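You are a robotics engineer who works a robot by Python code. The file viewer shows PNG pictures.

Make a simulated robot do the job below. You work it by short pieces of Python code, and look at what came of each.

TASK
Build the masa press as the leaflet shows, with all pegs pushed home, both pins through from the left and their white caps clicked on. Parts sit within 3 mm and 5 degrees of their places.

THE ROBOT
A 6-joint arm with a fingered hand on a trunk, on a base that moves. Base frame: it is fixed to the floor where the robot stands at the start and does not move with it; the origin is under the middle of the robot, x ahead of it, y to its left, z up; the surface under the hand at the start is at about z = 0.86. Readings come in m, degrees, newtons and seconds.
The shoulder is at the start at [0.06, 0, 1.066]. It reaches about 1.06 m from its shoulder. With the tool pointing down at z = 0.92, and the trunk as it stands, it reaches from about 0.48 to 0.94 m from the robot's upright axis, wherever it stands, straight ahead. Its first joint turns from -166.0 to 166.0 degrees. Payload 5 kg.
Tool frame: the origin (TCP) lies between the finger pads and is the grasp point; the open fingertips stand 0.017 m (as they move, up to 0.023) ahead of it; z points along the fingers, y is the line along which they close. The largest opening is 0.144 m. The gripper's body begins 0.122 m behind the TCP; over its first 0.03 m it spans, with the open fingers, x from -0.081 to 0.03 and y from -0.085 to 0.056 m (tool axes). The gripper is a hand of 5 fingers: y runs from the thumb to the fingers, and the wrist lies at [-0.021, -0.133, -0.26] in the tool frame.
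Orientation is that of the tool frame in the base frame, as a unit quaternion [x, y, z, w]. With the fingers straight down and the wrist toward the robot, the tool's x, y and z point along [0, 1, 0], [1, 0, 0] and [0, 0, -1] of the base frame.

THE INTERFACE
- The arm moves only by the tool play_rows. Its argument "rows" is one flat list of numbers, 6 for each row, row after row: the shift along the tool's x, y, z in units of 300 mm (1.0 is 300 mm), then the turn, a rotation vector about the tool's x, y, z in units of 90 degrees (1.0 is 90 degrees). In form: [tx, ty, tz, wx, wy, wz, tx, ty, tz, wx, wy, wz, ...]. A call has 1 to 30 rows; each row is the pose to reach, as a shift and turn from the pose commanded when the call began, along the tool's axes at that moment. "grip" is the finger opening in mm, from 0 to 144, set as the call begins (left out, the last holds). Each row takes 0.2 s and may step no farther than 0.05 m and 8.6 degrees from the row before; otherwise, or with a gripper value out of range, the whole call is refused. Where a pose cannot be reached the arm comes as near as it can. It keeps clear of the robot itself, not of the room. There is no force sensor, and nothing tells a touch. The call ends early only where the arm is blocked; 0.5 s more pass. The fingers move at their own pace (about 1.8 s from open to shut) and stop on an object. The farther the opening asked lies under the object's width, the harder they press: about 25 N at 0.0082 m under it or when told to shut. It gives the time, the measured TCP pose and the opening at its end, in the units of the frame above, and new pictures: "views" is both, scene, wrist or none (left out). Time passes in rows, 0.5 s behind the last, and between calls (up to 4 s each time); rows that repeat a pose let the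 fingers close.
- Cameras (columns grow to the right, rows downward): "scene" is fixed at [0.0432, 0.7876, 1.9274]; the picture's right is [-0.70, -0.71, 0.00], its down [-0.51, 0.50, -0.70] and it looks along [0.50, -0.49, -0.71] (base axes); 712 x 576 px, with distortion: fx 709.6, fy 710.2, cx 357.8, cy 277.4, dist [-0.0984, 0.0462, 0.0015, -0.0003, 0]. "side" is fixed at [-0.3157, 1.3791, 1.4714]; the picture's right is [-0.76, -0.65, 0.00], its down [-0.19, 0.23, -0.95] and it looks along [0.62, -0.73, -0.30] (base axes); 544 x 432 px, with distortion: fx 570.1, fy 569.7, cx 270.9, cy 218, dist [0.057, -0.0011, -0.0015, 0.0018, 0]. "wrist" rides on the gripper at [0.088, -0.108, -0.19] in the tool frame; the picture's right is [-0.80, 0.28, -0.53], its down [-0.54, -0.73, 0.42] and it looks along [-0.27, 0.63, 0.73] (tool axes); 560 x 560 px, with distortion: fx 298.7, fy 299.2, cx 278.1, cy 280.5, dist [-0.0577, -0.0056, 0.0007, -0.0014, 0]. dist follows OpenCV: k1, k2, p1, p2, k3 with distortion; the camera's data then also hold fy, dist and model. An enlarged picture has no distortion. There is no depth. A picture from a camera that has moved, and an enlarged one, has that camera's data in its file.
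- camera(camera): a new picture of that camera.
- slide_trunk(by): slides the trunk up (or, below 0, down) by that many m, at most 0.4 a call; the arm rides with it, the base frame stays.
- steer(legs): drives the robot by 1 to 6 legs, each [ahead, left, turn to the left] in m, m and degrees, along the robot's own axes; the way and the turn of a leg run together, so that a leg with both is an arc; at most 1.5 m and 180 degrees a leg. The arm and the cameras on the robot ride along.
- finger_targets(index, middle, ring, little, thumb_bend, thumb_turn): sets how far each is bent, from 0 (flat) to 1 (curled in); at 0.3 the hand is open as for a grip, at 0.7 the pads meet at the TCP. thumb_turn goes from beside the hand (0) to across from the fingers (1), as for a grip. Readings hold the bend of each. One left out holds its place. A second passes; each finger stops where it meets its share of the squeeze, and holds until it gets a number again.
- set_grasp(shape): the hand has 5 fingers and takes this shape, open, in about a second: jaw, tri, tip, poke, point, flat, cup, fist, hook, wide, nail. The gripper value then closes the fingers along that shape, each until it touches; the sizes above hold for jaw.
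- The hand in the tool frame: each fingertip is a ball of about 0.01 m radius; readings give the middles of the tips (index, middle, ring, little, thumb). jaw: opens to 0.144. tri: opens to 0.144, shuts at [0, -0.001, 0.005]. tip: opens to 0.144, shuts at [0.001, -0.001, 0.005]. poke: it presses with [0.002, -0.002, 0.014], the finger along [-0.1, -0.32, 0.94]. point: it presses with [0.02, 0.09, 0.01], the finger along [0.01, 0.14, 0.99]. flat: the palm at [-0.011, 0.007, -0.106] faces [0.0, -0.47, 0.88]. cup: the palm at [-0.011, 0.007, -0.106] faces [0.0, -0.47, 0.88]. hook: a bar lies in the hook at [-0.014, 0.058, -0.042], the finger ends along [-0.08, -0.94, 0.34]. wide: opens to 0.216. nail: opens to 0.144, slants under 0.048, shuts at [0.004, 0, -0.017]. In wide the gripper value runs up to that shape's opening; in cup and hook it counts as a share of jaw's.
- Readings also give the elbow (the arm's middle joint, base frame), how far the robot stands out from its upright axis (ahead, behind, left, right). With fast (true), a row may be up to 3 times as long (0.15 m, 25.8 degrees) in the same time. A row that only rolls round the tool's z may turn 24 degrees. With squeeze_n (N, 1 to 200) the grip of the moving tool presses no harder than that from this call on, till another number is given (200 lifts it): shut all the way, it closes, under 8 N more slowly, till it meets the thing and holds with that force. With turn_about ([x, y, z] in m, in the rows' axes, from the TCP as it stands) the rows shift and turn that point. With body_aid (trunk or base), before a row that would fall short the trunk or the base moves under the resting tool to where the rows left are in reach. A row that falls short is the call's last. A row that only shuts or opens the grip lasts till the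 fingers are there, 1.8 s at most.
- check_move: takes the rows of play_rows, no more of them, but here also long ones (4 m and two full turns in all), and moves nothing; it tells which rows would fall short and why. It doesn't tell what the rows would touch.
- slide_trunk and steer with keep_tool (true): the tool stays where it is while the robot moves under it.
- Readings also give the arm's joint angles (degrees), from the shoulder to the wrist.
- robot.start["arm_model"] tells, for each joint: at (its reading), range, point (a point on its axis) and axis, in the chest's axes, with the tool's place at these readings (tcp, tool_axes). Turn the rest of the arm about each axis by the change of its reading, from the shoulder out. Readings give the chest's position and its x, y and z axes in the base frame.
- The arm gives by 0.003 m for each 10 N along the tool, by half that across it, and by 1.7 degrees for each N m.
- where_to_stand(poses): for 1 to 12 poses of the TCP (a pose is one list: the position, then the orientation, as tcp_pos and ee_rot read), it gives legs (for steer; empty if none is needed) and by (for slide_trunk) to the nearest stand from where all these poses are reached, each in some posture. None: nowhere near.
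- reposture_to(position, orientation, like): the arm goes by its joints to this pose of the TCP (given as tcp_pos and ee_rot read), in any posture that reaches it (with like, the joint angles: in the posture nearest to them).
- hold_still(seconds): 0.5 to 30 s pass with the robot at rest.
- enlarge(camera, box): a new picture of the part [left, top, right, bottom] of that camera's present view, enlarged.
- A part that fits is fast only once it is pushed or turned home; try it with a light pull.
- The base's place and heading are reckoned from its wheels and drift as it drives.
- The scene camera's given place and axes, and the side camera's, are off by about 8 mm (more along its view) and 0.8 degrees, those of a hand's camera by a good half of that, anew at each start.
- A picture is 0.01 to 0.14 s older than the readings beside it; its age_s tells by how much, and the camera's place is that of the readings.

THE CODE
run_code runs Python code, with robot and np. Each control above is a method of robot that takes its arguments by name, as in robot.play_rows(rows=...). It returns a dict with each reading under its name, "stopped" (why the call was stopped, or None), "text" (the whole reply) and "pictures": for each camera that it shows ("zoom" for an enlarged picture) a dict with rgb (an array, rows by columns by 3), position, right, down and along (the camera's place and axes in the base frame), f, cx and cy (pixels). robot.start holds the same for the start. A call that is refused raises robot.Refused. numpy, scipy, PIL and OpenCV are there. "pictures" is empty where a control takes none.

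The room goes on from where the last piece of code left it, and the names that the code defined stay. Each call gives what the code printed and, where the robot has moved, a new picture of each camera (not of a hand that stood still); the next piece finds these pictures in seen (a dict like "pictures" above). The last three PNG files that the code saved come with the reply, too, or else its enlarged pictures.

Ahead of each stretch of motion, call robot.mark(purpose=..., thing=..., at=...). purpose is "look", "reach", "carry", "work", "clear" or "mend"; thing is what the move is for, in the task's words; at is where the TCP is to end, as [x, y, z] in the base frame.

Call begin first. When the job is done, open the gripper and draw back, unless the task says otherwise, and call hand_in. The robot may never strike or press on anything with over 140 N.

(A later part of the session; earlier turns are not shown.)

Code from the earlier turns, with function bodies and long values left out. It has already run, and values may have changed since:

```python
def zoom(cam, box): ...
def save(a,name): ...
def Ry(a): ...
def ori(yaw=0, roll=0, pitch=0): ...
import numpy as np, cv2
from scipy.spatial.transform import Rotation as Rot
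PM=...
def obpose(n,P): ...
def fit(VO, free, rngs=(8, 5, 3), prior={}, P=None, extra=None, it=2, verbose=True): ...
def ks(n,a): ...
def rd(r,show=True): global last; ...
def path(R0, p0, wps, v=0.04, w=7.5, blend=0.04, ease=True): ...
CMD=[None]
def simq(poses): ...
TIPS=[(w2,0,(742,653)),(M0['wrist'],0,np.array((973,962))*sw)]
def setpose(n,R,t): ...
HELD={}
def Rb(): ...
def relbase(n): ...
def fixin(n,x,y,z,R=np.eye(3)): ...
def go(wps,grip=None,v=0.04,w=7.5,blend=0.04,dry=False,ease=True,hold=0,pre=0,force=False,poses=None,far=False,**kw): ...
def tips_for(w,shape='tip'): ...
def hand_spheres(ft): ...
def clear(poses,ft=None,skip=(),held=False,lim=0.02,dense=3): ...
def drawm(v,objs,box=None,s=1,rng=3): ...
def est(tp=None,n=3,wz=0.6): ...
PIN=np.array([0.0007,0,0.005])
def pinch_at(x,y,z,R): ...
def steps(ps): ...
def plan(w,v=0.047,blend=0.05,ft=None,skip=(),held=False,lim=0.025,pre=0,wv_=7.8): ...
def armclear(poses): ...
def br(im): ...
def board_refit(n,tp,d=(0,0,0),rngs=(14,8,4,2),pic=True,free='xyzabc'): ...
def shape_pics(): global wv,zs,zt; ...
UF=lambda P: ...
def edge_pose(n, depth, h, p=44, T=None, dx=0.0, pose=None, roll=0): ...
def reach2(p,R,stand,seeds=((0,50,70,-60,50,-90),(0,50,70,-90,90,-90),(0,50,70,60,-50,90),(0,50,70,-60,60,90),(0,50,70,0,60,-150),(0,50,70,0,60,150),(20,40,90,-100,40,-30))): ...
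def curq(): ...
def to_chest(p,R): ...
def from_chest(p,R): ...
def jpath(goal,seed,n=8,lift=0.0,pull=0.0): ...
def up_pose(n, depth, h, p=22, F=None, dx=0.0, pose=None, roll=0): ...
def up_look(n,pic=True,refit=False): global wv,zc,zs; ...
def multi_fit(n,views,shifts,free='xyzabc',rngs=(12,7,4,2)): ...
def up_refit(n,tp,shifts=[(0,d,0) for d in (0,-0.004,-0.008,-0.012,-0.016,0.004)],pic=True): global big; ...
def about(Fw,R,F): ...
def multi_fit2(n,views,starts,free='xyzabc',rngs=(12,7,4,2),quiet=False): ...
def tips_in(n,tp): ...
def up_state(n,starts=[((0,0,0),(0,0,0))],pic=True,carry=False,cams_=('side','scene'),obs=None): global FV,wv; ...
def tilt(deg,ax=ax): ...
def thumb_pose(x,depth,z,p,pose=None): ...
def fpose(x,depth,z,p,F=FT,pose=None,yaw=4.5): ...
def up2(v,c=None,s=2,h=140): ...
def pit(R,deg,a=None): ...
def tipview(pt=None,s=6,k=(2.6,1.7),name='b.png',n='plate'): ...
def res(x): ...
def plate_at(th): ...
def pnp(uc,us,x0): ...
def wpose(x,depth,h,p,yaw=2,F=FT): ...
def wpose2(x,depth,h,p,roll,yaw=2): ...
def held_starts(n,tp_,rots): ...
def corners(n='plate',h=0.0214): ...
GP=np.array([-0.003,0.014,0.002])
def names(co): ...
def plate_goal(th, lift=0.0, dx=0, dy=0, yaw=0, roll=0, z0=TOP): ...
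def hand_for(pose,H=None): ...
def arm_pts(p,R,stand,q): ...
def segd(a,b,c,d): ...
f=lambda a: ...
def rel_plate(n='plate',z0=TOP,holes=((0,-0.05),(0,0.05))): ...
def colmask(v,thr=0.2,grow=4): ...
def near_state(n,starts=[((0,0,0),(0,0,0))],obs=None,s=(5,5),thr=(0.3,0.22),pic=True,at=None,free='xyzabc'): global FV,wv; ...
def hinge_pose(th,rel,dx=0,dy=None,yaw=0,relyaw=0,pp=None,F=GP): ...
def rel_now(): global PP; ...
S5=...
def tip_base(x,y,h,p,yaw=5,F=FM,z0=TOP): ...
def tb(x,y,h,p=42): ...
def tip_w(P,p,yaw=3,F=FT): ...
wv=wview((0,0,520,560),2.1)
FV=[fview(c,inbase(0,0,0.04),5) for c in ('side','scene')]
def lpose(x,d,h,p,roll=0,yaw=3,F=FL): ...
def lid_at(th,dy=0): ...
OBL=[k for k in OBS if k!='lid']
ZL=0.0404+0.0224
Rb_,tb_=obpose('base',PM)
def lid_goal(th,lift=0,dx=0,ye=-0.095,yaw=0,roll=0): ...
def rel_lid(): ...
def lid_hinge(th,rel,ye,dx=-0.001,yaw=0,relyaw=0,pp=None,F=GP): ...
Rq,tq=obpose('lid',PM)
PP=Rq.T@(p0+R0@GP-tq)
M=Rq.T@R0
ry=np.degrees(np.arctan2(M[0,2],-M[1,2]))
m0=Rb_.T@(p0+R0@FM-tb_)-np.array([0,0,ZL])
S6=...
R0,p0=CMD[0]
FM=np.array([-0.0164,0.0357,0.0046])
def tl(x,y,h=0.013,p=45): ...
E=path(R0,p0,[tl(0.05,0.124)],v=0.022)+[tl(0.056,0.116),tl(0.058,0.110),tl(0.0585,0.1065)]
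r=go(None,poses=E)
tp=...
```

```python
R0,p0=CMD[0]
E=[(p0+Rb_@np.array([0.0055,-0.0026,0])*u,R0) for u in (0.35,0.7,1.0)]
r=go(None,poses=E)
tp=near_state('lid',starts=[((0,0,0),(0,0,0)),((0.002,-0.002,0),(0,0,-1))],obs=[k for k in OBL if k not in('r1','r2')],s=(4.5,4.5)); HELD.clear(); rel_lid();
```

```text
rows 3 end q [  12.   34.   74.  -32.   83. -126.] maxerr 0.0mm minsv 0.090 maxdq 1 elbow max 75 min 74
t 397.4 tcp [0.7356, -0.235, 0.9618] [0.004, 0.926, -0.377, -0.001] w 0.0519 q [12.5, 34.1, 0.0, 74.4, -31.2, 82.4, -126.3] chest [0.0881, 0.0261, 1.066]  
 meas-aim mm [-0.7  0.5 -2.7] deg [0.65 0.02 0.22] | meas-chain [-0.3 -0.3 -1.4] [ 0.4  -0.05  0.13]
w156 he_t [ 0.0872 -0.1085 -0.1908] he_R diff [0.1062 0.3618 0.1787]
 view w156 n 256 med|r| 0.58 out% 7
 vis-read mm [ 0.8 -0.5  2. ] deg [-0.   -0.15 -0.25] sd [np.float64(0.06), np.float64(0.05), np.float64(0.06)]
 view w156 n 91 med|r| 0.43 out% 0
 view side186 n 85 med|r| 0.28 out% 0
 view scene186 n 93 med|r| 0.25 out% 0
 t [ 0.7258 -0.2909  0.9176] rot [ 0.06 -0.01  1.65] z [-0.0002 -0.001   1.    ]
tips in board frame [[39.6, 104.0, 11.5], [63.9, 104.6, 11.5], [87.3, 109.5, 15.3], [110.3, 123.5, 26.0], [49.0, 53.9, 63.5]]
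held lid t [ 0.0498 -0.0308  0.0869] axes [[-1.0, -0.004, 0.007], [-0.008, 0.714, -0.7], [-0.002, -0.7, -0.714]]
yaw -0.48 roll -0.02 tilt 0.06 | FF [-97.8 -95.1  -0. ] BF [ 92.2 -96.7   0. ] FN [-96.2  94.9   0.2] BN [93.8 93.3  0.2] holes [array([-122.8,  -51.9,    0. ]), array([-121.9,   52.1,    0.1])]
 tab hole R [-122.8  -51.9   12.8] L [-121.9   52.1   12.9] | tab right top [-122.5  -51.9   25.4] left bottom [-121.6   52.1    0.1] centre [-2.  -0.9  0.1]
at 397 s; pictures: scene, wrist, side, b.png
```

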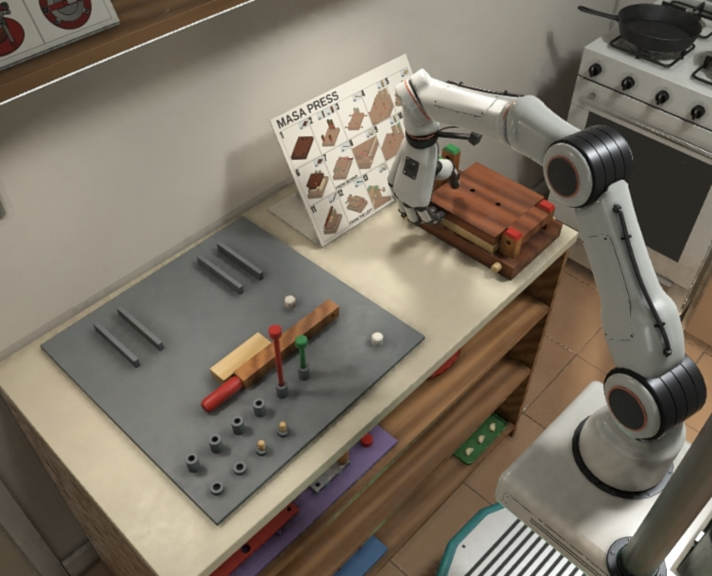

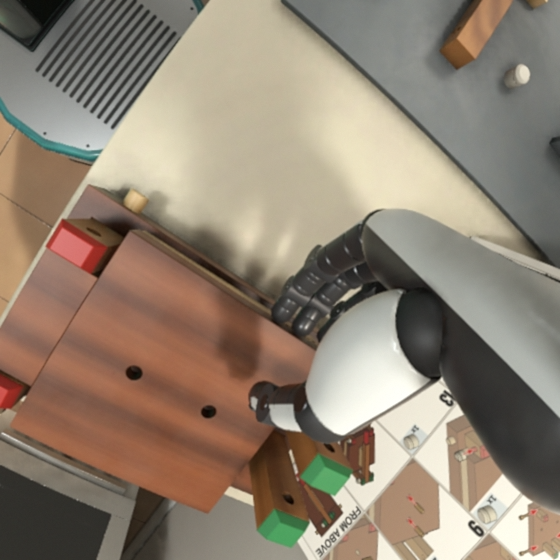

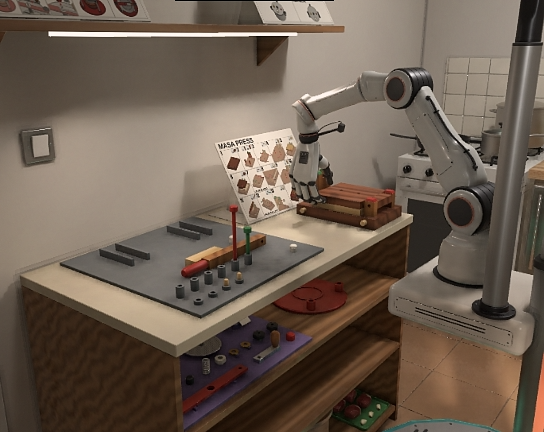

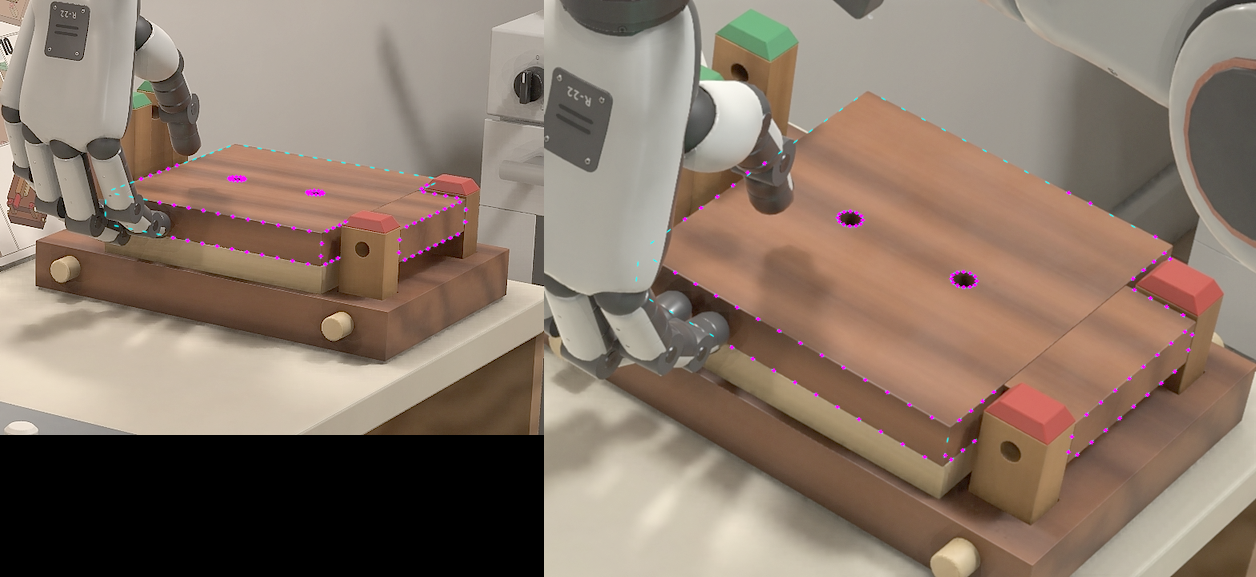

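```python
print(TIPS,PIN)
R_,t_=relbase('lid'); fixin('lid',*t_,R_)
for n_ in ('r1','r2'):
    pr={n_+'.'+a_:(PM[n_+'.'+a_],0.001) for a_ in 'xy'}; pr.update({n_+'.'+a_:(0,0.02) for a_ in 'abc'})
    fit([(v,[n_]) for v in FV+[wv]],ks(n_,'xyabc'),rngs=(5,3,2),prior=pr); R_,t_=relbase(n_); print(n_,(t_*1000).round(1),np.degrees(Rot.from_matrix(R_).as_rotvec()).round(2),'hole',((t_+R_@np.array([0,0,PM['rh1']]))*1000).round(1))
```

```text
[({'position': array([0.5746, 0.0789, 1.249 ]), 'right': array([ 0.829 , -0.1583,  0.5364]), 'down': array([ 0.099 , -0.9025, -0.4191]), 'along': array([ 0.5504,  0.4005, -0.7326]), 'rgb': array([[[  0,   0,   0],
        [  0,   0,   0],
        [  0,   0,   0],
        ...,
        [  0,   0,   0],
        [  0,   0,   0],
        [  0,   0,   0]],

       [[  0,   0,   0],
        [  0,   0,   0],
        [  0,   0,   0],
        ...,
        [  0,   0,   0],
        [  0,   0,   0],
        [  0,   0,   0]],

       [[  0,   0,   0],
        [  0,   0,   0],
        [  0,   0,   0],
        ...,
        [  0,   0,   0],
        [  0,   0,   0],
        [  0,   0,   0]],

       ...,

       [[  0,   0,   0],
        [255, 255, 255],
        [254, 254, 254],
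        ...,
        [  0,   0,   0],
        [  0,   0,   0],
        [  0,   0,   0]],

       [[  0,   0,   0],
        [254, 254, 254],
        [255, 254, 254],
        ...,
        [  0,   0,   0],
        [  0,   0,   0],
        [  0,   0,   0]],

       [[  0,   0,   0],
        [255, 253, 253],
        [255, 254, 254],
        ...,
        [  0,   0,   0],
        [  0,   0,   0],
        [  0,   0,   0]]], shape=(1303, 1251, 3), dtype=uint8), 'f': 627.27, 'cx': np.float64(711.1598394360681), 'cy': np.float64(590.4540044576523), 'cam': 'wrist', 'st': 's1', 'id': 'w2', 'rd': {'stopped': None, 'clock': 5.5, 'tcp_pos': [0.7064, 0.1271, 1.0595], 'ee_rot': [0.263, 0.965, -0.003, 0.002], 'width': 0.064, 'shape': 'tip', 'bend': [0.52, 0.93, 0.95, 0.96, 0.52, 1.0], 'fingertips': [[0.0002, 0.0417, 0.0062], [-0.0134, -0.0052, -0.067], [-0.0344, -0.0096, -0.0795], [-0.0517, -0.0126, -0.0879], [-0.0002, -0.0438, 0.0042]], 'joint angles': [2.7, 8.9, 0.0, 98.9, 19.0, 69.3, -97.5], 'elbow': [0.2559, 0.0214, 1.4075], "joints allow a turn about the tool's z of": [190.0, -60.0], 'trunk travel left (down, up)': [-0.475, 0.115], 'robot x, y, heading': [0.0988, 0.0222, 0.3], 'stands out': [0.699, 0.319, 0.319, 0.319], 'chest position': [0.0979, 0.0259, 1.0663], 'chest axes': [[1.0, 0.0003, -0.0009], [-0.0003, 1.0, -0.0005], [0.0009, 0.0005, 1.0]]}, 'mask': array([[0, 0, 0, ..., 0, 0, 0],
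       [0, 0, 0, ..., 0, 0, 0],
       [0, 0, 0, ..., 0, 0, 0],
       ...,
       [0, 0, 0, ..., 0, 0, 0],
       [0, 0, 0, ..., 0, 0, 0],
       [0, 0, 0, ..., 0, 0, 0]], shape=(1303, 1251), dtype=uint8), 'occl': ['table', 'mat', 'base', 'plate', 'lid', 'block', 'lever', 'r1', 'g2', 'r2', 'peg1', 'ps1', 'peg2', 'ps2', 'peg3', 'ps3', 'peg4', 'ps4', 'd1', 'ds1', 'd2', 'ds2', 'd3', 'ds3', 'd4', 'ds4', 'rpin', 'gpin', 'rs', 'gs', 'cap1', 'cap2', 'leaf']}, 0, (742, 653)), ({'position': array([0.4397, 0.0796, 1.3248]), 'right': array([ 0.2842, -0.7954,  0.5354]), 'down': array([-0.7259, -0.5433, -0.4218]), 'along': array([ 0.6263, -0.2687, -0.7318]), 'rgb': array([[[ 0,  0,  0],
        [ 0,  0,  0],
        [ 0,  0,  0],
        ...,
        [ 0,  0,  0],
        [ 0,  0,  0],
        [ 0,  0,  0]],

       [[ 0,  0,  0],
        [ 0,  0,  0],
        [ 0,  0,  0],
        ...,
        [72, 52, 35],
        [74, 52, 35],
        [77, 54, 38]],

       [[ 0,  0,  0],
        [ 0,  0,  0],
        [ 0,  0,  0],
        ...,
        [73, 52, 35],
        [74, 52, 35],
        [75, 54, 37]],

       ...,

       [[ 0,  0,  0],
        [ 0,  0,  0],
        [ 0,  0,  0],
        ...,
        [ 0,  0,  0],
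        [ 0,  0,  0],
        [ 0,  0,  0]],

       [[ 0,  0,  0],
        [ 0,  0,  0],
        [ 0,  0,  0],
        ...,
        [ 0,  0,  0],
        [ 0,  0,  0],
        [ 0,  0,  0]],

       [[ 0,  0,  0],
        [ 0,  0,  0],
        [ 0,  0,  0],
        ...,
        [ 0,  0,  0],
        [ 0,  0,  0],
        [ 0,  0,  0]]], shape=(2152, 2129, 3), dtype=uint8), 'f': 896.0999999999999, 'cx': np.float64(1032.2010276560372), 'cy': np.float64(1091.2686442044171), 'cam': 'wrist', 'st': 's0', 'id': 'w0', 'mask': array([[0, 0, 0, ..., 0, 0, 0],
       [0, 0, 0, ..., 0, 0, 0],
       [0, 0, 0, ..., 0, 0, 0],
       ...,
       [0, 0, 0, ..., 0, 0, 0],
       [0, 0, 0, ..., 0, 0, 0],
       [0, 0, 0, ..., 0, 0, 0]], shape=(2152, 2129), dtype=uint8), 'rd': {'stopped': None, 'clock': 0.0, 'tcp_pos': [0.5468, -0.007, 1.1371], 'ee_rot': [0.707, 0.707, 0.001, -0.001], 'width': 0.1435, 'shape': 'jaw', 'bend': [0.3, 0.3, 0.3, 0.3, 0.3, 0.97], 'fingertips': [[0.0085, 0.0815, 0.0046], [-0.0158, 0.0813, 0.0066], [-0.0386, 0.0829, 0.0008], [-0.0613, 0.08, -0.0258], [0.0003, -0.0828, 0.0034]], 'joint angles': [4.6, -15.5, 0.0, 113.8, -9.8, 52.3, -20.3], 'elbow': [0.001, 0.0059, 1.4175], 'trunk travel left (down, up)': [-0.475, 0.115], 'robot x, y, heading': [0.0013, -0.0024, 0.0], 'stands out': [0.655, 0.319, 0.319, 0.319], 'chest position': [0.0004, 0.0004, 1.0653], 'chest axes': [[1.0, 0.0, -0.0004], [0.0, 1.0, -0.0004], [0.0004, 0.0004, 1.0]], 'arm_model': {'at': [4.63, -15.51, 0.0, 113.8, -9.84, 52.29, -20.3], 'range': [[-164.0, 164.0], [-84.0, 118.0], [0.0, 0.0], [2.0, 147.0], [-164.0, 164.0], [-164.0, 164.0], [-172.0, 172.0]], 'point': [[0.0596, -0.0003, -0.1714], [0.0595, -0.0004, 0.0003], [0.0312, 0.0019, 0.1025], [0.0027, 0.0041, 0.3516], [0.1378, -0.0069, 0.3714], [0.413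, -0.0291, 0.3313], [0.4551, -0.0291, 0.2754]], 'axis': [[0.0004, 0.0004, -1.0], [0.0806, 0.9967, 0.0004], [0.0, 0.0, 0.0], [0.0806, 0.9967, 0.0004], [0.9864, -0.0797, -0.1437], [0.541, 0.8123, -0.2181], [0.6023, 0.0004, -0.7983]], 'slides': [False, False, False, False, False, False, False], 'tcp': [0.5465, -0.0077, 0.0712], 'tool_axes': [[-0.0001, 1.0, 0.0004], [1.0, 0.0001, 0.0006], [0.0006, 0.0004, -1.0]]}}, 'occl': ['table', 'mat', 'base', 'plate', 'lid', 'block', 'lever', 'r1', 'g2', 'r2', 'peg1', 'ps1', 'peg2', 'ps2', 'peg3', 'ps3', 'peg4', 'ps4', 'd1', 'ds1', 'd2', 'ds2', 'd3', 'ds3', 'd4', 'ds4', 'rpin', 'gpin', 'rs', 'gs', 'cap1', 'cap2', 'leaf']}, 0, array([1083.9963, 1071.7415]))] [0.0007 0.     0.005 ]
 view side186 n 22 med|r| 0.66 out% 5
 view scene186 n 28 med|r| 0.83 out% 4
 view w156 n 24 med|r| 0.77 out% 0
r1 [-120.   -66.2   10. ] [-0.82 -0.17  0.86] hole [-120.2  -65.3   75.7]
 view side186 n 50 med|r| 0.25 out% 2
 view scene186 n 50 med|r| 0.46 out% 0
 view w156 n 52 med|r| 0.64 out% 0
r2 [-120.1   64.6   10. ] [0.13 0.04 0.41] hole [-120.    64.5   75.7]
at 397 s; pictures: none, as the robot has not moved
```

```python
a=robot.camera(camera='scene')['pictures']['scene']['rgb']; b=robot.camera(camera='side')['pictures']['side']['rgb']; c=robot.camera(camera='wrist')['pictures']['wrist']['rgb']
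from PIL import Image
Image.fromarray(a).save('a.png');Image.fromarray(b).save('b.png');Image.fromarray(c).save('c.png')
```

```text
at 397 s; pictures: a.png, b.png, c.png
```

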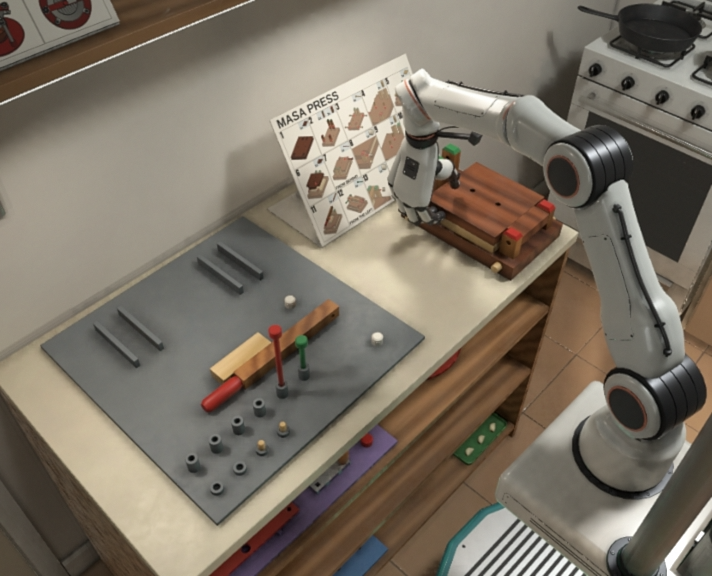

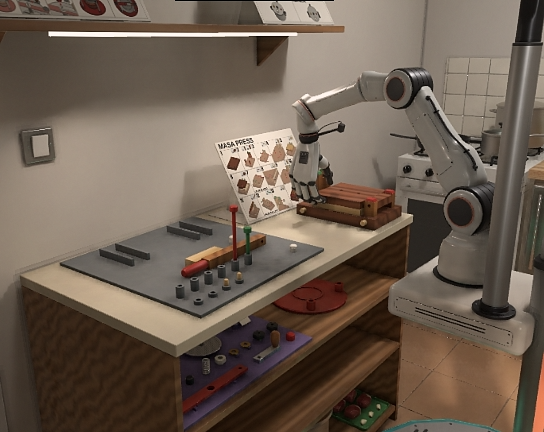

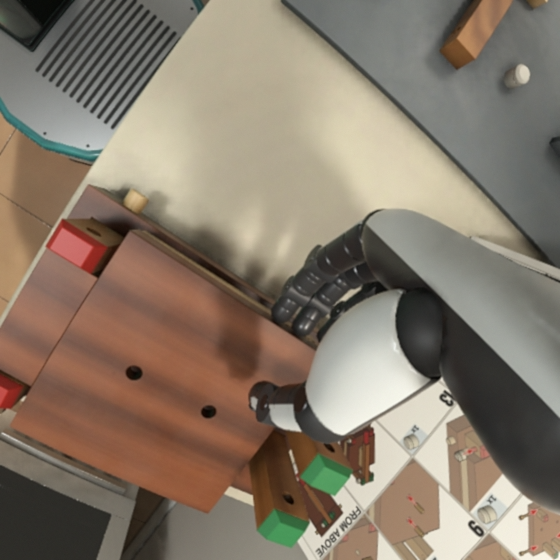

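```python
z=zoom('scene',[270,50,430,250]); save(z['rgb'],'a.png')
R0,p0=CMD[0]; B=Rb(); b=obpose('base',PM)[1]
print((B.T@(p0-b)*1000).round(1), (B.T@R0).round(2)); print(last['fingertips'], last['joint angles'])
```

```text
[ 47.6  81.9 104.3] [[-1.    0.   -0.  ]
 [ 0.    0.71 -0.71]
 [ 0.   -0.71 -0.71]]
[[0.0093, 0.0353, 0.0061], [-0.015, 0.0356, 0.0059], [-0.0384, 0.0364, 0.0], [-0.0616, 0.0388, -0.0173], [0.0002, -0.0369, 0.0042]] [12.5, 34.1, 0.0, 74.4, -31.2, 82.4, -126.3]
at 397 s; pictures: a.png
```

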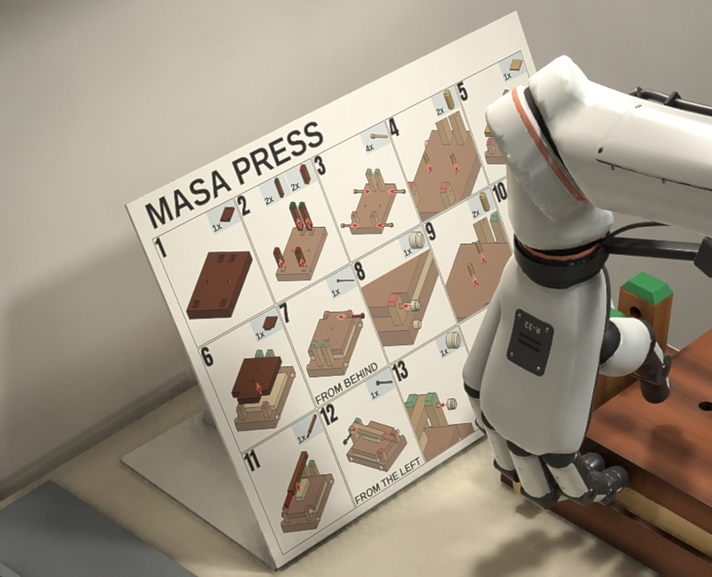

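```python
R0,p0=CMD[0]; B=Rb()
w=[(p0+B@[0,0.016,0.004],R0),(p0+B@[-0.02,0.022,0.085],B@ori(90,0,-32))]
ps=plan(w,v=0.035,blend=0.012,lim=0.015); print(armclear(ps))
for yw in (60,75,90):
  for tl in (15,25,35):
    R=B@Ry(-tl)@ori(yw); p,_=pinch_at(-0.146,0,0.076,R)
    print(yw,tl,simq(path(R0,p0,[(p+[0,0,0.1],R),(p,R)]))[0],clear([(p,R)],ft=tips_for(0),lim=0.02))
```

```text
n 5 maxstep 29.0 4.4 | rows 5 end q [  16.   31.   66.  -27.  102. -141.] maxerr 0.0mm minsv 0.080 maxdq 7 elbow max 74 min 66
  [(8.2, 'lid', 'indextip', 0), (13.5, 'plate', 'indextip', 0)]
{}
60 15 rows 12 end q [  56.   23.  100.   19.   91. -169.] maxerr 0.0mm minsv 0.092 maxdq 8 elbow max 100 min 76 [(-8.4, 'lid', 'indextip', 0), (15.9, 'r2', 'indextip', 0)]
60 25 rows 13 end q [  59.   23.  105.   26.   92. -172.] maxerr 54.2mm minsv 0.092 maxdq 8 elbow max 105 min 76 [(-8.4, 'lid', 'indextip', 0), (17.7, 'r2', 'indextip', 0)]
60 35 rows 14 end q [  63.   23.  109.   32.   95. -172.] maxerr 125.6mm minsv 0.093 maxdq 9 elbow max 109 min 77 [(-8.2, 'lid', 'indextip', 0), (19.3, 'r2', 'indextip', 0)]
75 15 rows 11 end q [  53.   26.   94.    9.   99. -172.] maxerr 41.2mm minsv 0.092 maxdq 8 elbow max 94 min 76 [(-6.0, 'lid', 'indextip', 0), (11.8, 'r2', 'middle', 0)]
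75 25 rows 12 end q [  57.   24.  100.   16.   97. -172.] maxerr 99.1mm minsv 0.093 maxdq 9 elbow max 100 min 77 [(-6.2, 'lid', 'indextip', 0), (14.4, 'r2', 'middle', 0)]
75 35 rows 13 end q [  60.   23.  105.   23.   97. -172.] maxerr 163.5mm minsv 0.093 maxdq 10 elbow max 105 min 77 [(-6.2, 'lid', 'indextip', 0), (17.9, 'r2', 'middle', 0)]
90 15 rows 11 end q [  50.   28.   90.   -1.  105. -172.] maxerr 98.9mm minsv 0.092 maxdq 10 elbow max 90 min 76 [(-3.4, 'lid', 'indextip', 0), (9.2, 'r2', 'middle', 0)]
90 25 rows 11 end q [  54.   25.   96.    7.  101. -172.] maxerr 144.3mm minsv 0.093 maxdq 11 elbow max 96 min 77 [(-3.7, 'lid', 'indextip', 0), (13.4, 'r2', 'middle', 0)]
90 35 rows 12 end q [  57.   23.  102.   15.   99. -172.] maxerr 200.5mm minsv 0.093 maxdq 12 elbow max 102 min 77 [(-3.9, 'lid', 'indextip', 0), (17.9, 'r2', 'middle', 0)]
at 397 s; pictures: none, as the robot has not moved
```

```python
Sx,nm=hand_spheres(tips_for(0))
for yw in (-90,-75,-60,-45,30,45):
  for tl in (5,15,25):
    R=B@Ry(-tl)@ori(yw); p,_=pinch_at(-0.150,0,0.076,R)
    pp=path(R0,p0,w+[(p+[0,0,0.1],R),(p,R)])
    print(yw,tl,simq(pp)[0],clear([(p,R)],ft=tips_for(0),lim=0.025))
```

```text
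-90 5 rows 31 end q [  34.   -7.  137.  -62.   40. -172.] maxerr 627.1mm minsv 0.070 maxdq 8 elbow max 137 min 66 [(0.3, 'lid', 'indextip', 0), (16.0, 'r1', 'indextip', 0), (18.9, 'r2', 'thumbtip', 0), (23.3, 'base', 'indextip', 0)]
-90 15 rows 30 end q [  38.   -8.  140.  -65.   26. -172.] maxerr 591.6mm minsv 0.045 maxdq 8 elbow max 141 min 67 [(1.8, 'lid', 'indextip', 0), (18.2, 'r1', 'indextip', 0), (20.8, 'r2', 'thumbtip', 0), (23.3, 'base', 'indextip', 0)]
-90 25 rows 30 end q [  40.   -7.  142.  -80.   15. -172.] maxerr 552.3mm minsv 0.024 maxdq 16 elbow max 145 min 67 [(1.4, 'lid', 'indextip', 0), (20.4, 'r1', 'indextip', 0), (22.9, 'r2', 'thumbtip', 0), (23.3, 'base', 'indextip', 0)]
-75 5 rows 29 end q [ 31.  -1. 129. -59.  32.  76.] maxerr 0.0mm minsv 0.061 maxdq 11 elbow max 129 min 69 [(-4.1, 'lid', 'indextip', 0), (15.1, 'r1', 'middle', 0), (21.5, 'r2', 'thumbtip', 0), (23.6, 'base', 'indextip', 0)]
-75 15 rows 30 end q [ 35.  -5. 136. -68.  18.  95.] maxerr 0.0mm minsv 0.033 maxdq 14 elbow max 136 min 68 [(-2.3, 'lid', 'indextip', 0), (18.1, 'r1', 'indextip', 0), (23.5, 'base', 'thumbtip', 0), (23.6, 'r2', 'thumbtip', 0)]
-75 25 rows 30 end q [  40.   -6.  143. -130.    9.  164.] maxerr 0.0mm minsv 0.013 maxdq 51 elbow max 143 min 68 [(-1.1, 'lid', 'indextip', 0), (20.0, 'r1', 'indextip', 0), (23.0, 'base', 'thumbtip', 0)]
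-60 5 rows 27 end q [ 36.  -3. 132. -45.  18.  54.] maxerr 0.0mm minsv 0.035 maxdq 12 elbow max 132 min 69 [(-7.7, 'lid', 'indextip', 0), (7.5, 'r1', 'middle', 0), (23.8, 'base', 'indextip', 0)]
-60 15 rows 28 end q [ 41.  -5. 138. -71.   3.  90.] maxerr 0.0mm minsv 0.005 maxdq 39 elbow max 138 min 68 [(-6.1, 'lid', 'indextip', 0), (12.1, 'r1', 'middle', 0), (22.9, 'base', 'thumbtip', 0)]
-60 25 rows 28 end q [  46.   -5.  144.  148.   15. -134.] maxerr 0.0mm minsv 0.014 maxdq 50 elbow max 144 min 68 [(-4.3, 'lid', 'indextip', 0), (17.0, 'r1', 'middle', 0), (22.0, 'base', 'thumbtip', 0)]
-45 5 rows 25 end q [ 42.  -3. 132.  10.  12. -13.] maxerr 0.0mm minsv 0.022 maxdq 10 elbow max 132 min 69 [(-11.1, 'lid', 'indextip', 0), (8.5, 'r1', 'middle', 0), (23.8, 'base', 'thumbtip', 0)]
-45 15 rows 26 end q [ 47.  -4. 138.  97.  13. -99.] maxerr 0.0mm minsv 0.023 maxdq 26 elbow max 138 min 69 [(-9.4, 'lid', 'indextip', 0), (11.5, 'r1', 'middle', 0), (22.4, 'base', 'thumbtip', 0)]
-45 25 rows 26 end q [  52.   -3.  143.  119.   29. -129.] maxerr 0.0mm minsv 0.042 maxdq 17 elbow max 143 min 69 [(-7.4, 'lid', 'indextip', 0), (15.3, 'r1', 'middle', 0), (21.2, 'base', 'thumbtip', 0)]
30 5 rows 16 end q [  55.   16.  109.   29.   72. -135.] maxerr 0.0mm minsv 0.084 maxdq 7 elbow max 109 min 69 [(-12.4, 'lid', 'indextip', 0), (23.4, 'r2', 'indextip', 0), (23.8, 'base', 'thumbtip', 0)]
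30 15 rows 17 end q [  59.   16.  114.   39.   74. -150.] maxerr 0.0mm minsv 0.084 maxdq 7 elbow max 114 min 69 [(-10.7, 'lid', 'indextip', 0), (22.3, 'base', 'thumbtip', 0)]
30 25 rows 17 end q [  63.   17.  118.   47.   79. -166.] maxerr 0.0mm minsv 0.084 maxdq 7 elbow max 118 min 69 [(-8.5, 'lid', 'indextip', 0), (20.9, 'base', 'thumbtip', 0)]
45 5 rows 14 end q [  54.   21.  102.   20.   83. -147.] maxerr 0.0mm minsv 0.084 maxdq 8 elbow max 102 min 69 [(-9.4, 'lid', 'indextip', 0), (17.2, 'r2', 'indextip', 0), (23.8, 'base', 'thumbtip', 0)]
45 15 rows 15 end q [  58.   20.  107.   29.   83. -160.] maxerr 0.0mm minsv 0.084 maxdq 7 elbow max 107 min 69 [(-7.8, 'lid', 'indextip', 0), (19.4, 'r2', 'indextip', 0), (22.6, 'base', 'thumbtip', 0)]
45 25 rows 16 end q [  62.   20.  112.   37.   86. -172.] maxerr 12.2mm minsv 0.084 maxdq 7 elbow max 112 min 69 [(-6.3, 'lid', 'indextip', 0), (21.5, 'base', 'thumbtip', 0), (21.8, 'r2', 'indextip', 0)]
at 397 s; pictures: none, as the robot has not moved
```

```python
Rp=B@Ry(-17)@ori(50); pp_,_=pinch_at(-0.166,-0.030,0.083,Rp)
w=[(p0+B@[0,0.016,0.004],R0),(p0+B@[-0.035,0.018,0.085],B@ori(84,0,-30))]
ps=plan(w,v=0.035,blend=0.012,lim=0.015)
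print(clear(ps[-1:],ft=[[0.009,0.082,0.005],[-0.0134,-0.0052,-0.067],[-0.0344,-0.0096,-0.0795],[-0.0517,-0.0126,-0.0879],[0,-0.083,0.003]],lim=0.04))
robot.mark(purpose='clear',thing='dark lid',at=[float(x) for x in ps[-1][0]])
go(None,poses=ps)
robot.mark(purpose='reach',thing='tab of the dark lid',at=[float(x) for x in pp_])
rd(robot.set_grasp(shape='tip'))
w=[(pp_+B@[-0.012,0.0,0.075],Rp),(pp_,Rp)]
ps=plan(w,v=0.04,blend=0.04,ft=tips_for(0.03),lim=0.025); print(armclear(ps)); print(last['fingertips'])
```

```text
n 5 maxstep 30.0 5.5 | rows 5 end q [  18.   29.   68.  -25.  102. -137.] maxerr 0.0mm minsv 0.083 maxdq 6 elbow max 74 min 68
  [(8.5, 'lid', 'indextip', 0), (13.9, 'plate', 'indextip', 0)]
[]
rows 5 end q [  18.   29.   68.  -25.  102. -137.] maxerr 0.0mm minsv 0.083 maxdq 6 elbow max 74 min 68
t 398.8 tcp [0.7004, -0.2167, 1.0486] [0.056, 0.966, -0.252, -0.012] w 0.0522 q [18.8, 29.0, 0.0, 68.5, -24.0, 101.7, -138.0] chest [0.0877, 0.0258, 1.066]  
 meas-aim mm [-1.   0.4 -0.8] deg [ 0.71 -0.28  0.13] | meas-chain [-0.3 -0.   0. ] [ 0.41 -0.27  0.02]
t 399.7 tcp [0.7003, -0.217, 1.0486] [0.057, 0.966, -0.253, -0.014] w 0.1383 q [18.7, 29.1, 0.0, 68.3, -24.3, 101.8, -137.8] chest [0.0878, 0.0258, 1.0661]  
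n 11 maxstep 32.0 7.0 | rows 11 end q [  61.   23.  102.   24.   90. -167.] maxerr 0.0mm minsv 0.087 maxdq 7 elbow max 102 min 71
  [(0.8, 'lid', 'indextip', 10)]
{}
[[0.0002, 0.0813, 0.0038], [-0.0133, -0.0057, -0.0641], [-0.0361, -0.0094, -0.075], [-0.0529, -0.0125, -0.0808], [0.0002, -0.0807, 0.0023]]
at 400 s; pictures: scene, wrist, side
```

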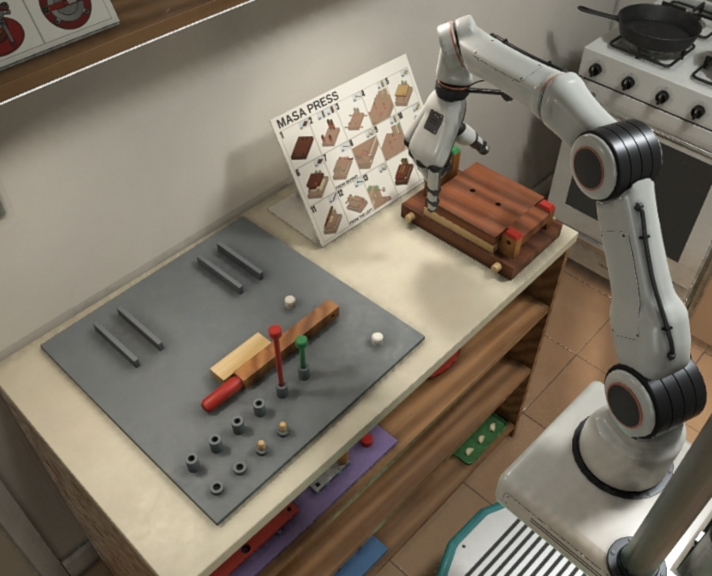

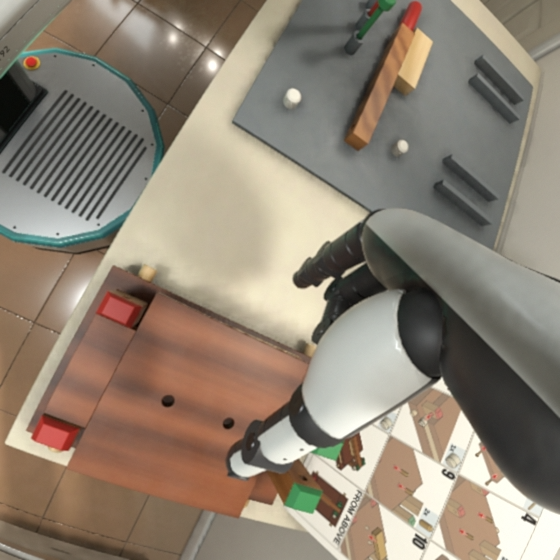

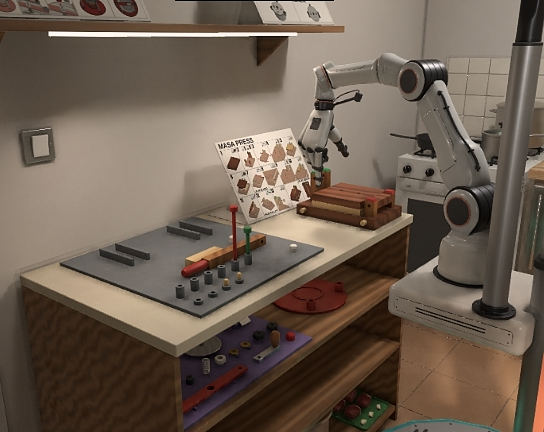

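```python
tp=near_state('lid',free='xyc'); HELD.clear(); rel_lid(); save(br(drawm(wv,['lid','r1','r2','base'])),'a.png')
```

```text
w157 he_t [ 0.0869 -0.1097 -0.1883] he_R diff [ 0.1785  0.1043 -0.0125]
 view w157 n 588 med|r| 0.41 out% 4
 vis-read mm [ 0.6 -1.3  1.5] deg [-0.1  -0.15 -0.12] sd [np.float64(0.05), np.float64(0.06), np.float64(0.07)]
 view w157 n 66 med|r| 0.9 out% 0
 view side188 n 97 med|r| 0.45 out% 1
 view scene188 n 98 med|r| 0.27 out% 0
 t [ 0.7258 -0.2908  0.9176] rot [ 0.06 -0.01  1.71] z [-0.0002 -0.001   1.    ]
tips in board frame [[20.2, 168.3, 83.5], [29.1, 125.0, 185.6], [51.9, 124.9, 196.9], [68.6, 123.4, 203.6], [5.9, 28.9, 164.7]]
held lid t [ 0.0037 -0.025   0.16  ] axes [[-0.995, 0.089, -0.046], [0.1, 0.865, -0.491], [-0.003, -0.493, -0.87]]
yaw -0.42 roll -0.02 tilt 0.06 | FF [-97.7 -95.2  -0. ] BF [ 92.3 -96.5   0. ] FN [-96.3  94.8   0.2] BN [93.7 93.5  0.2] holes [array([-122.7,  -52. ,    0. ]), array([-121.9,   52. ,    0.1])]
 tab hole R [-122.7  -52.    12.8] L [-121.9   52.    12.9] | tab right top [-122.4  -52.    25.4] left bottom [-121.6   52.     0.1] centre [-2.  -0.9  0.1]
at 400 s; pictures: b.png, a.png
```

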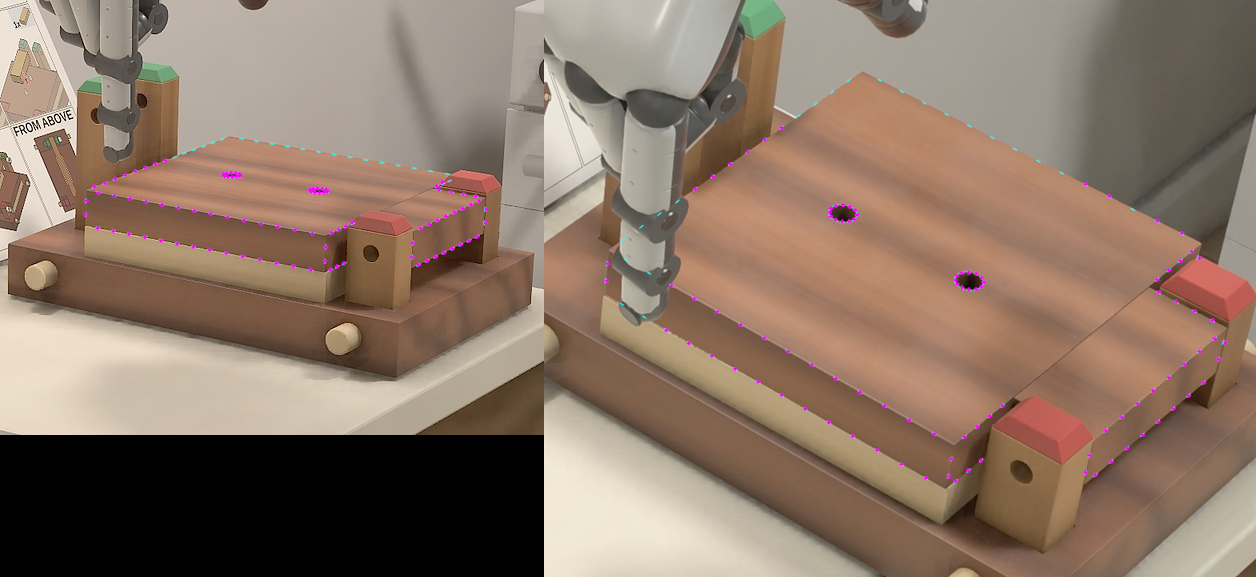

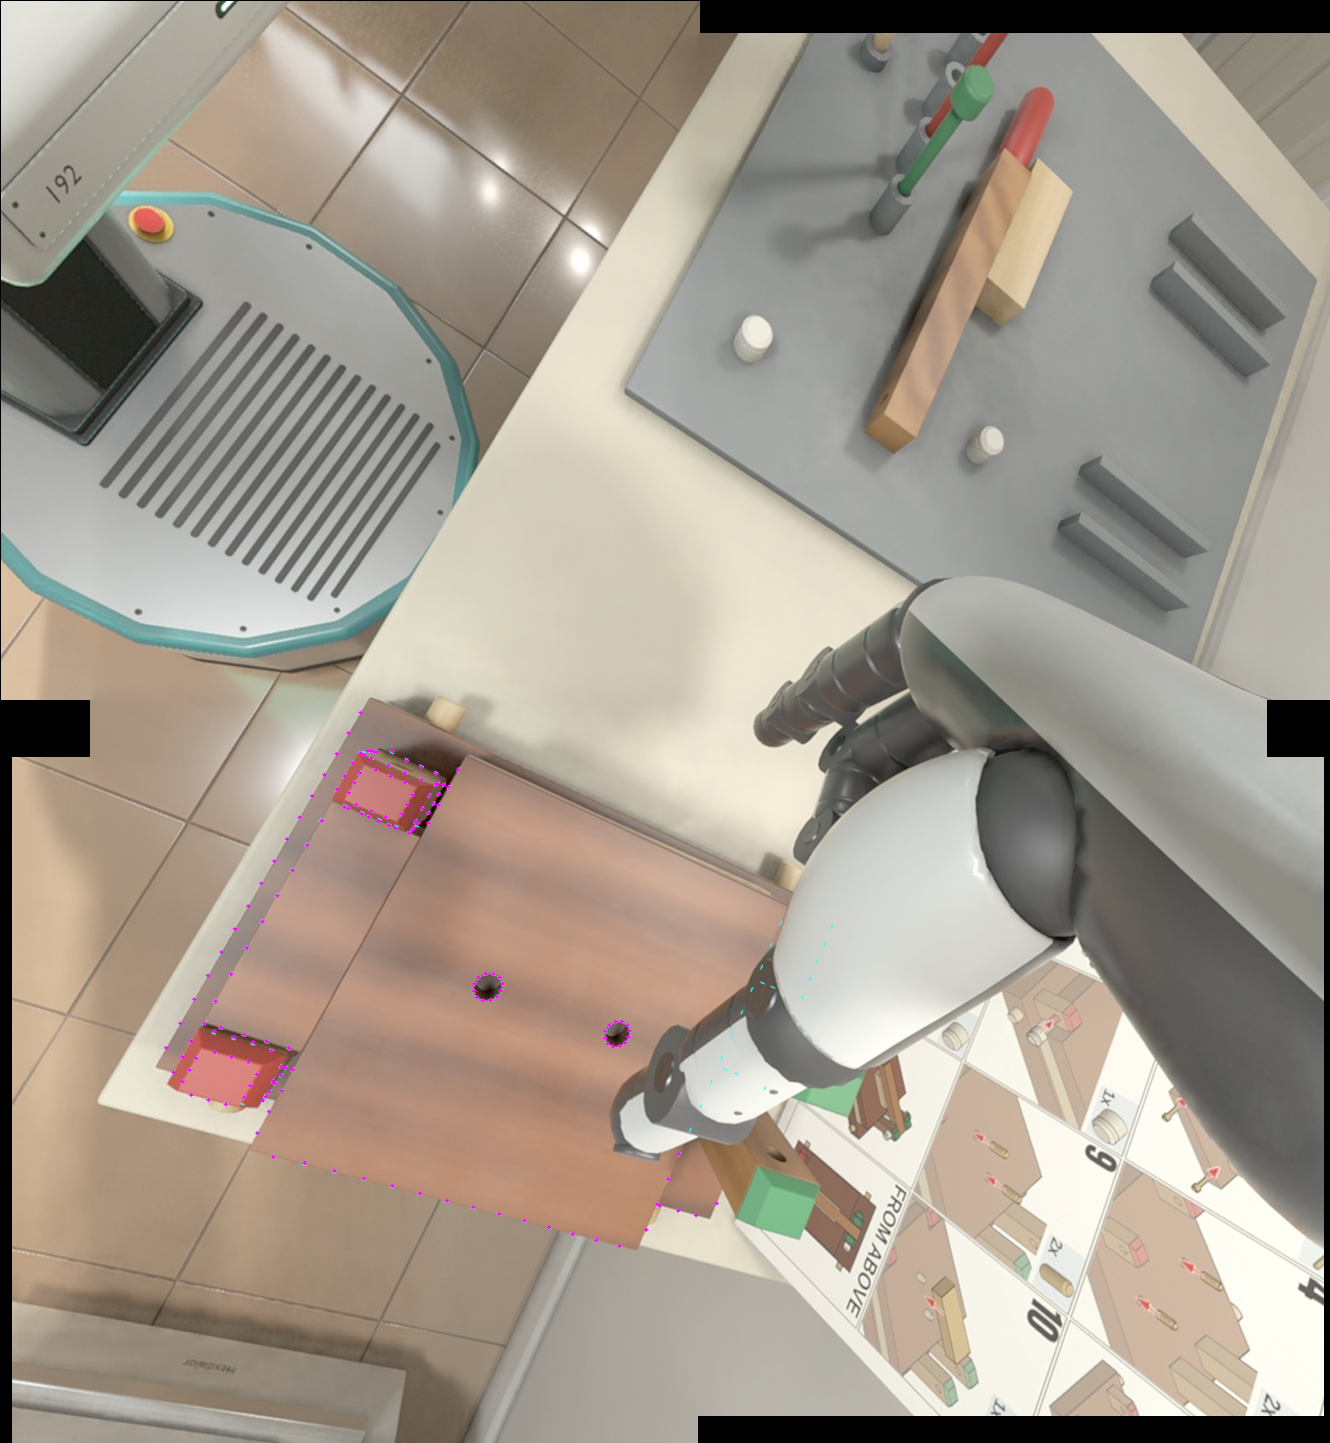

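```python
CMD[0]=est(tp)
w=[(pp_+B@[-0.012,0.0,0.075],Rp),(pp_,Rp)]
ps=plan(w,v=0.036,blend=0.04,ft=tips_for(0.0),lim=0.025)
robot.mark(purpose='reach',thing='tab of the dark lid',at=[float(x) for x in pp_])
r=go(None,poses=ps,grip=0,squeeze_n=20); print(r['fingertips'])
tp=near_state('lid',free='xyc'); HELD.clear(); rel_lid(); save(br(drawm(wv,['lid','r1','r2','base'])),'a.png')
```

```text
n 11 maxstep 32.0 7.2 | rows 11 end q [  61.   23.  102.   24.   90. -167.] maxerr 0.0mm minsv 0.087 maxdq 7 elbow max 102 min 71
  [(10.0, 'lid', 'indextip', 10)]
rows 11 end q [  61.   23.  102.   24.   90. -167.] maxerr 0.0mm minsv 0.087 maxdq 7 elbow max 102 min 71
t 402.4 tcp [0.5185, -0.3446, 0.9542] [0.344, 0.926, 0.062, 0.144] w 0.0653 q [62.0, 23.1, 0.0, 101.1, 23.3, 92.6, -168.5] chest [0.0873, 0.0266, 1.0659]  
 meas-aim mm [-2.   0.6  6.4] deg [ 1.13 -0.9   0.1 ] | meas-chain [-2.   0.2  6.9] [ 1.02 -0.81  0.09]
[[-0.0011, 0.0433, 0.0045], [-0.0128, -0.0044, -0.067], [-0.0352, -0.0105, -0.078], [-0.0514, -0.0119, -0.0883], [0.0, -0.0414, 0.004]]
w158 he_t [ 0.0869 -0.1091 -0.1893] he_R diff [-0.0779  0.1678  0.021 ]
 view w158 n 793 med|r| 0.46 out% 6
 vis-read mm [ 0.4 -0.2  1. ] deg [ 0.03 -0.18 -0.11] sd [np.float64(0.13), np.float64(0.06), np.float64(0.11)]
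 view w158 n 27 med|r| 0.62 out% 0
 view side189 n 91 med|r| 0.41 out% 0
 view scene189 n 97 med|r| 0.37 out% 0
 t [ 0.726  -0.291   0.9176] rot [ 0.06 -0.01  1.7 ] z [-0.0002 -0.001   1.    ]
tips in board frame [[-138.0, 2.4, 37.7], [-180.5, -43.2, 98.1], [-171.2, -62.4, 112.3], [-163.4, -74.1, 125.5], [-190.3, -61.9, 19.8]]
held lid t [-0.0953  0.117   0.0832] axes [[-0.733, 0.605, 0.311], [0.642, 0.767, 0.02], [-0.226, 0.214, -0.95]]
yaw -0.43 roll -0.02 tilt 0.06 | FF [-97.5 -95.3  -0. ] BF [ 92.5 -96.7   0. ] FN [-96.1  94.7   0.2] BN [93.9 93.3  0.2] holes [array([-122.5,  -52.1,    0. ]), array([-121.7,   51.9,    0.1])]
 tab hole R [-122.5  -52.1   12.8] L [-121.7   51.9   12.9] | tab right top [-122.2  -52.1   25.4] left bottom [-121.4   51.9    0.1] centre [-1.8 -1.   0.1]
at 405 s; pictures: scene, wrist, side, b.png, a.png
```

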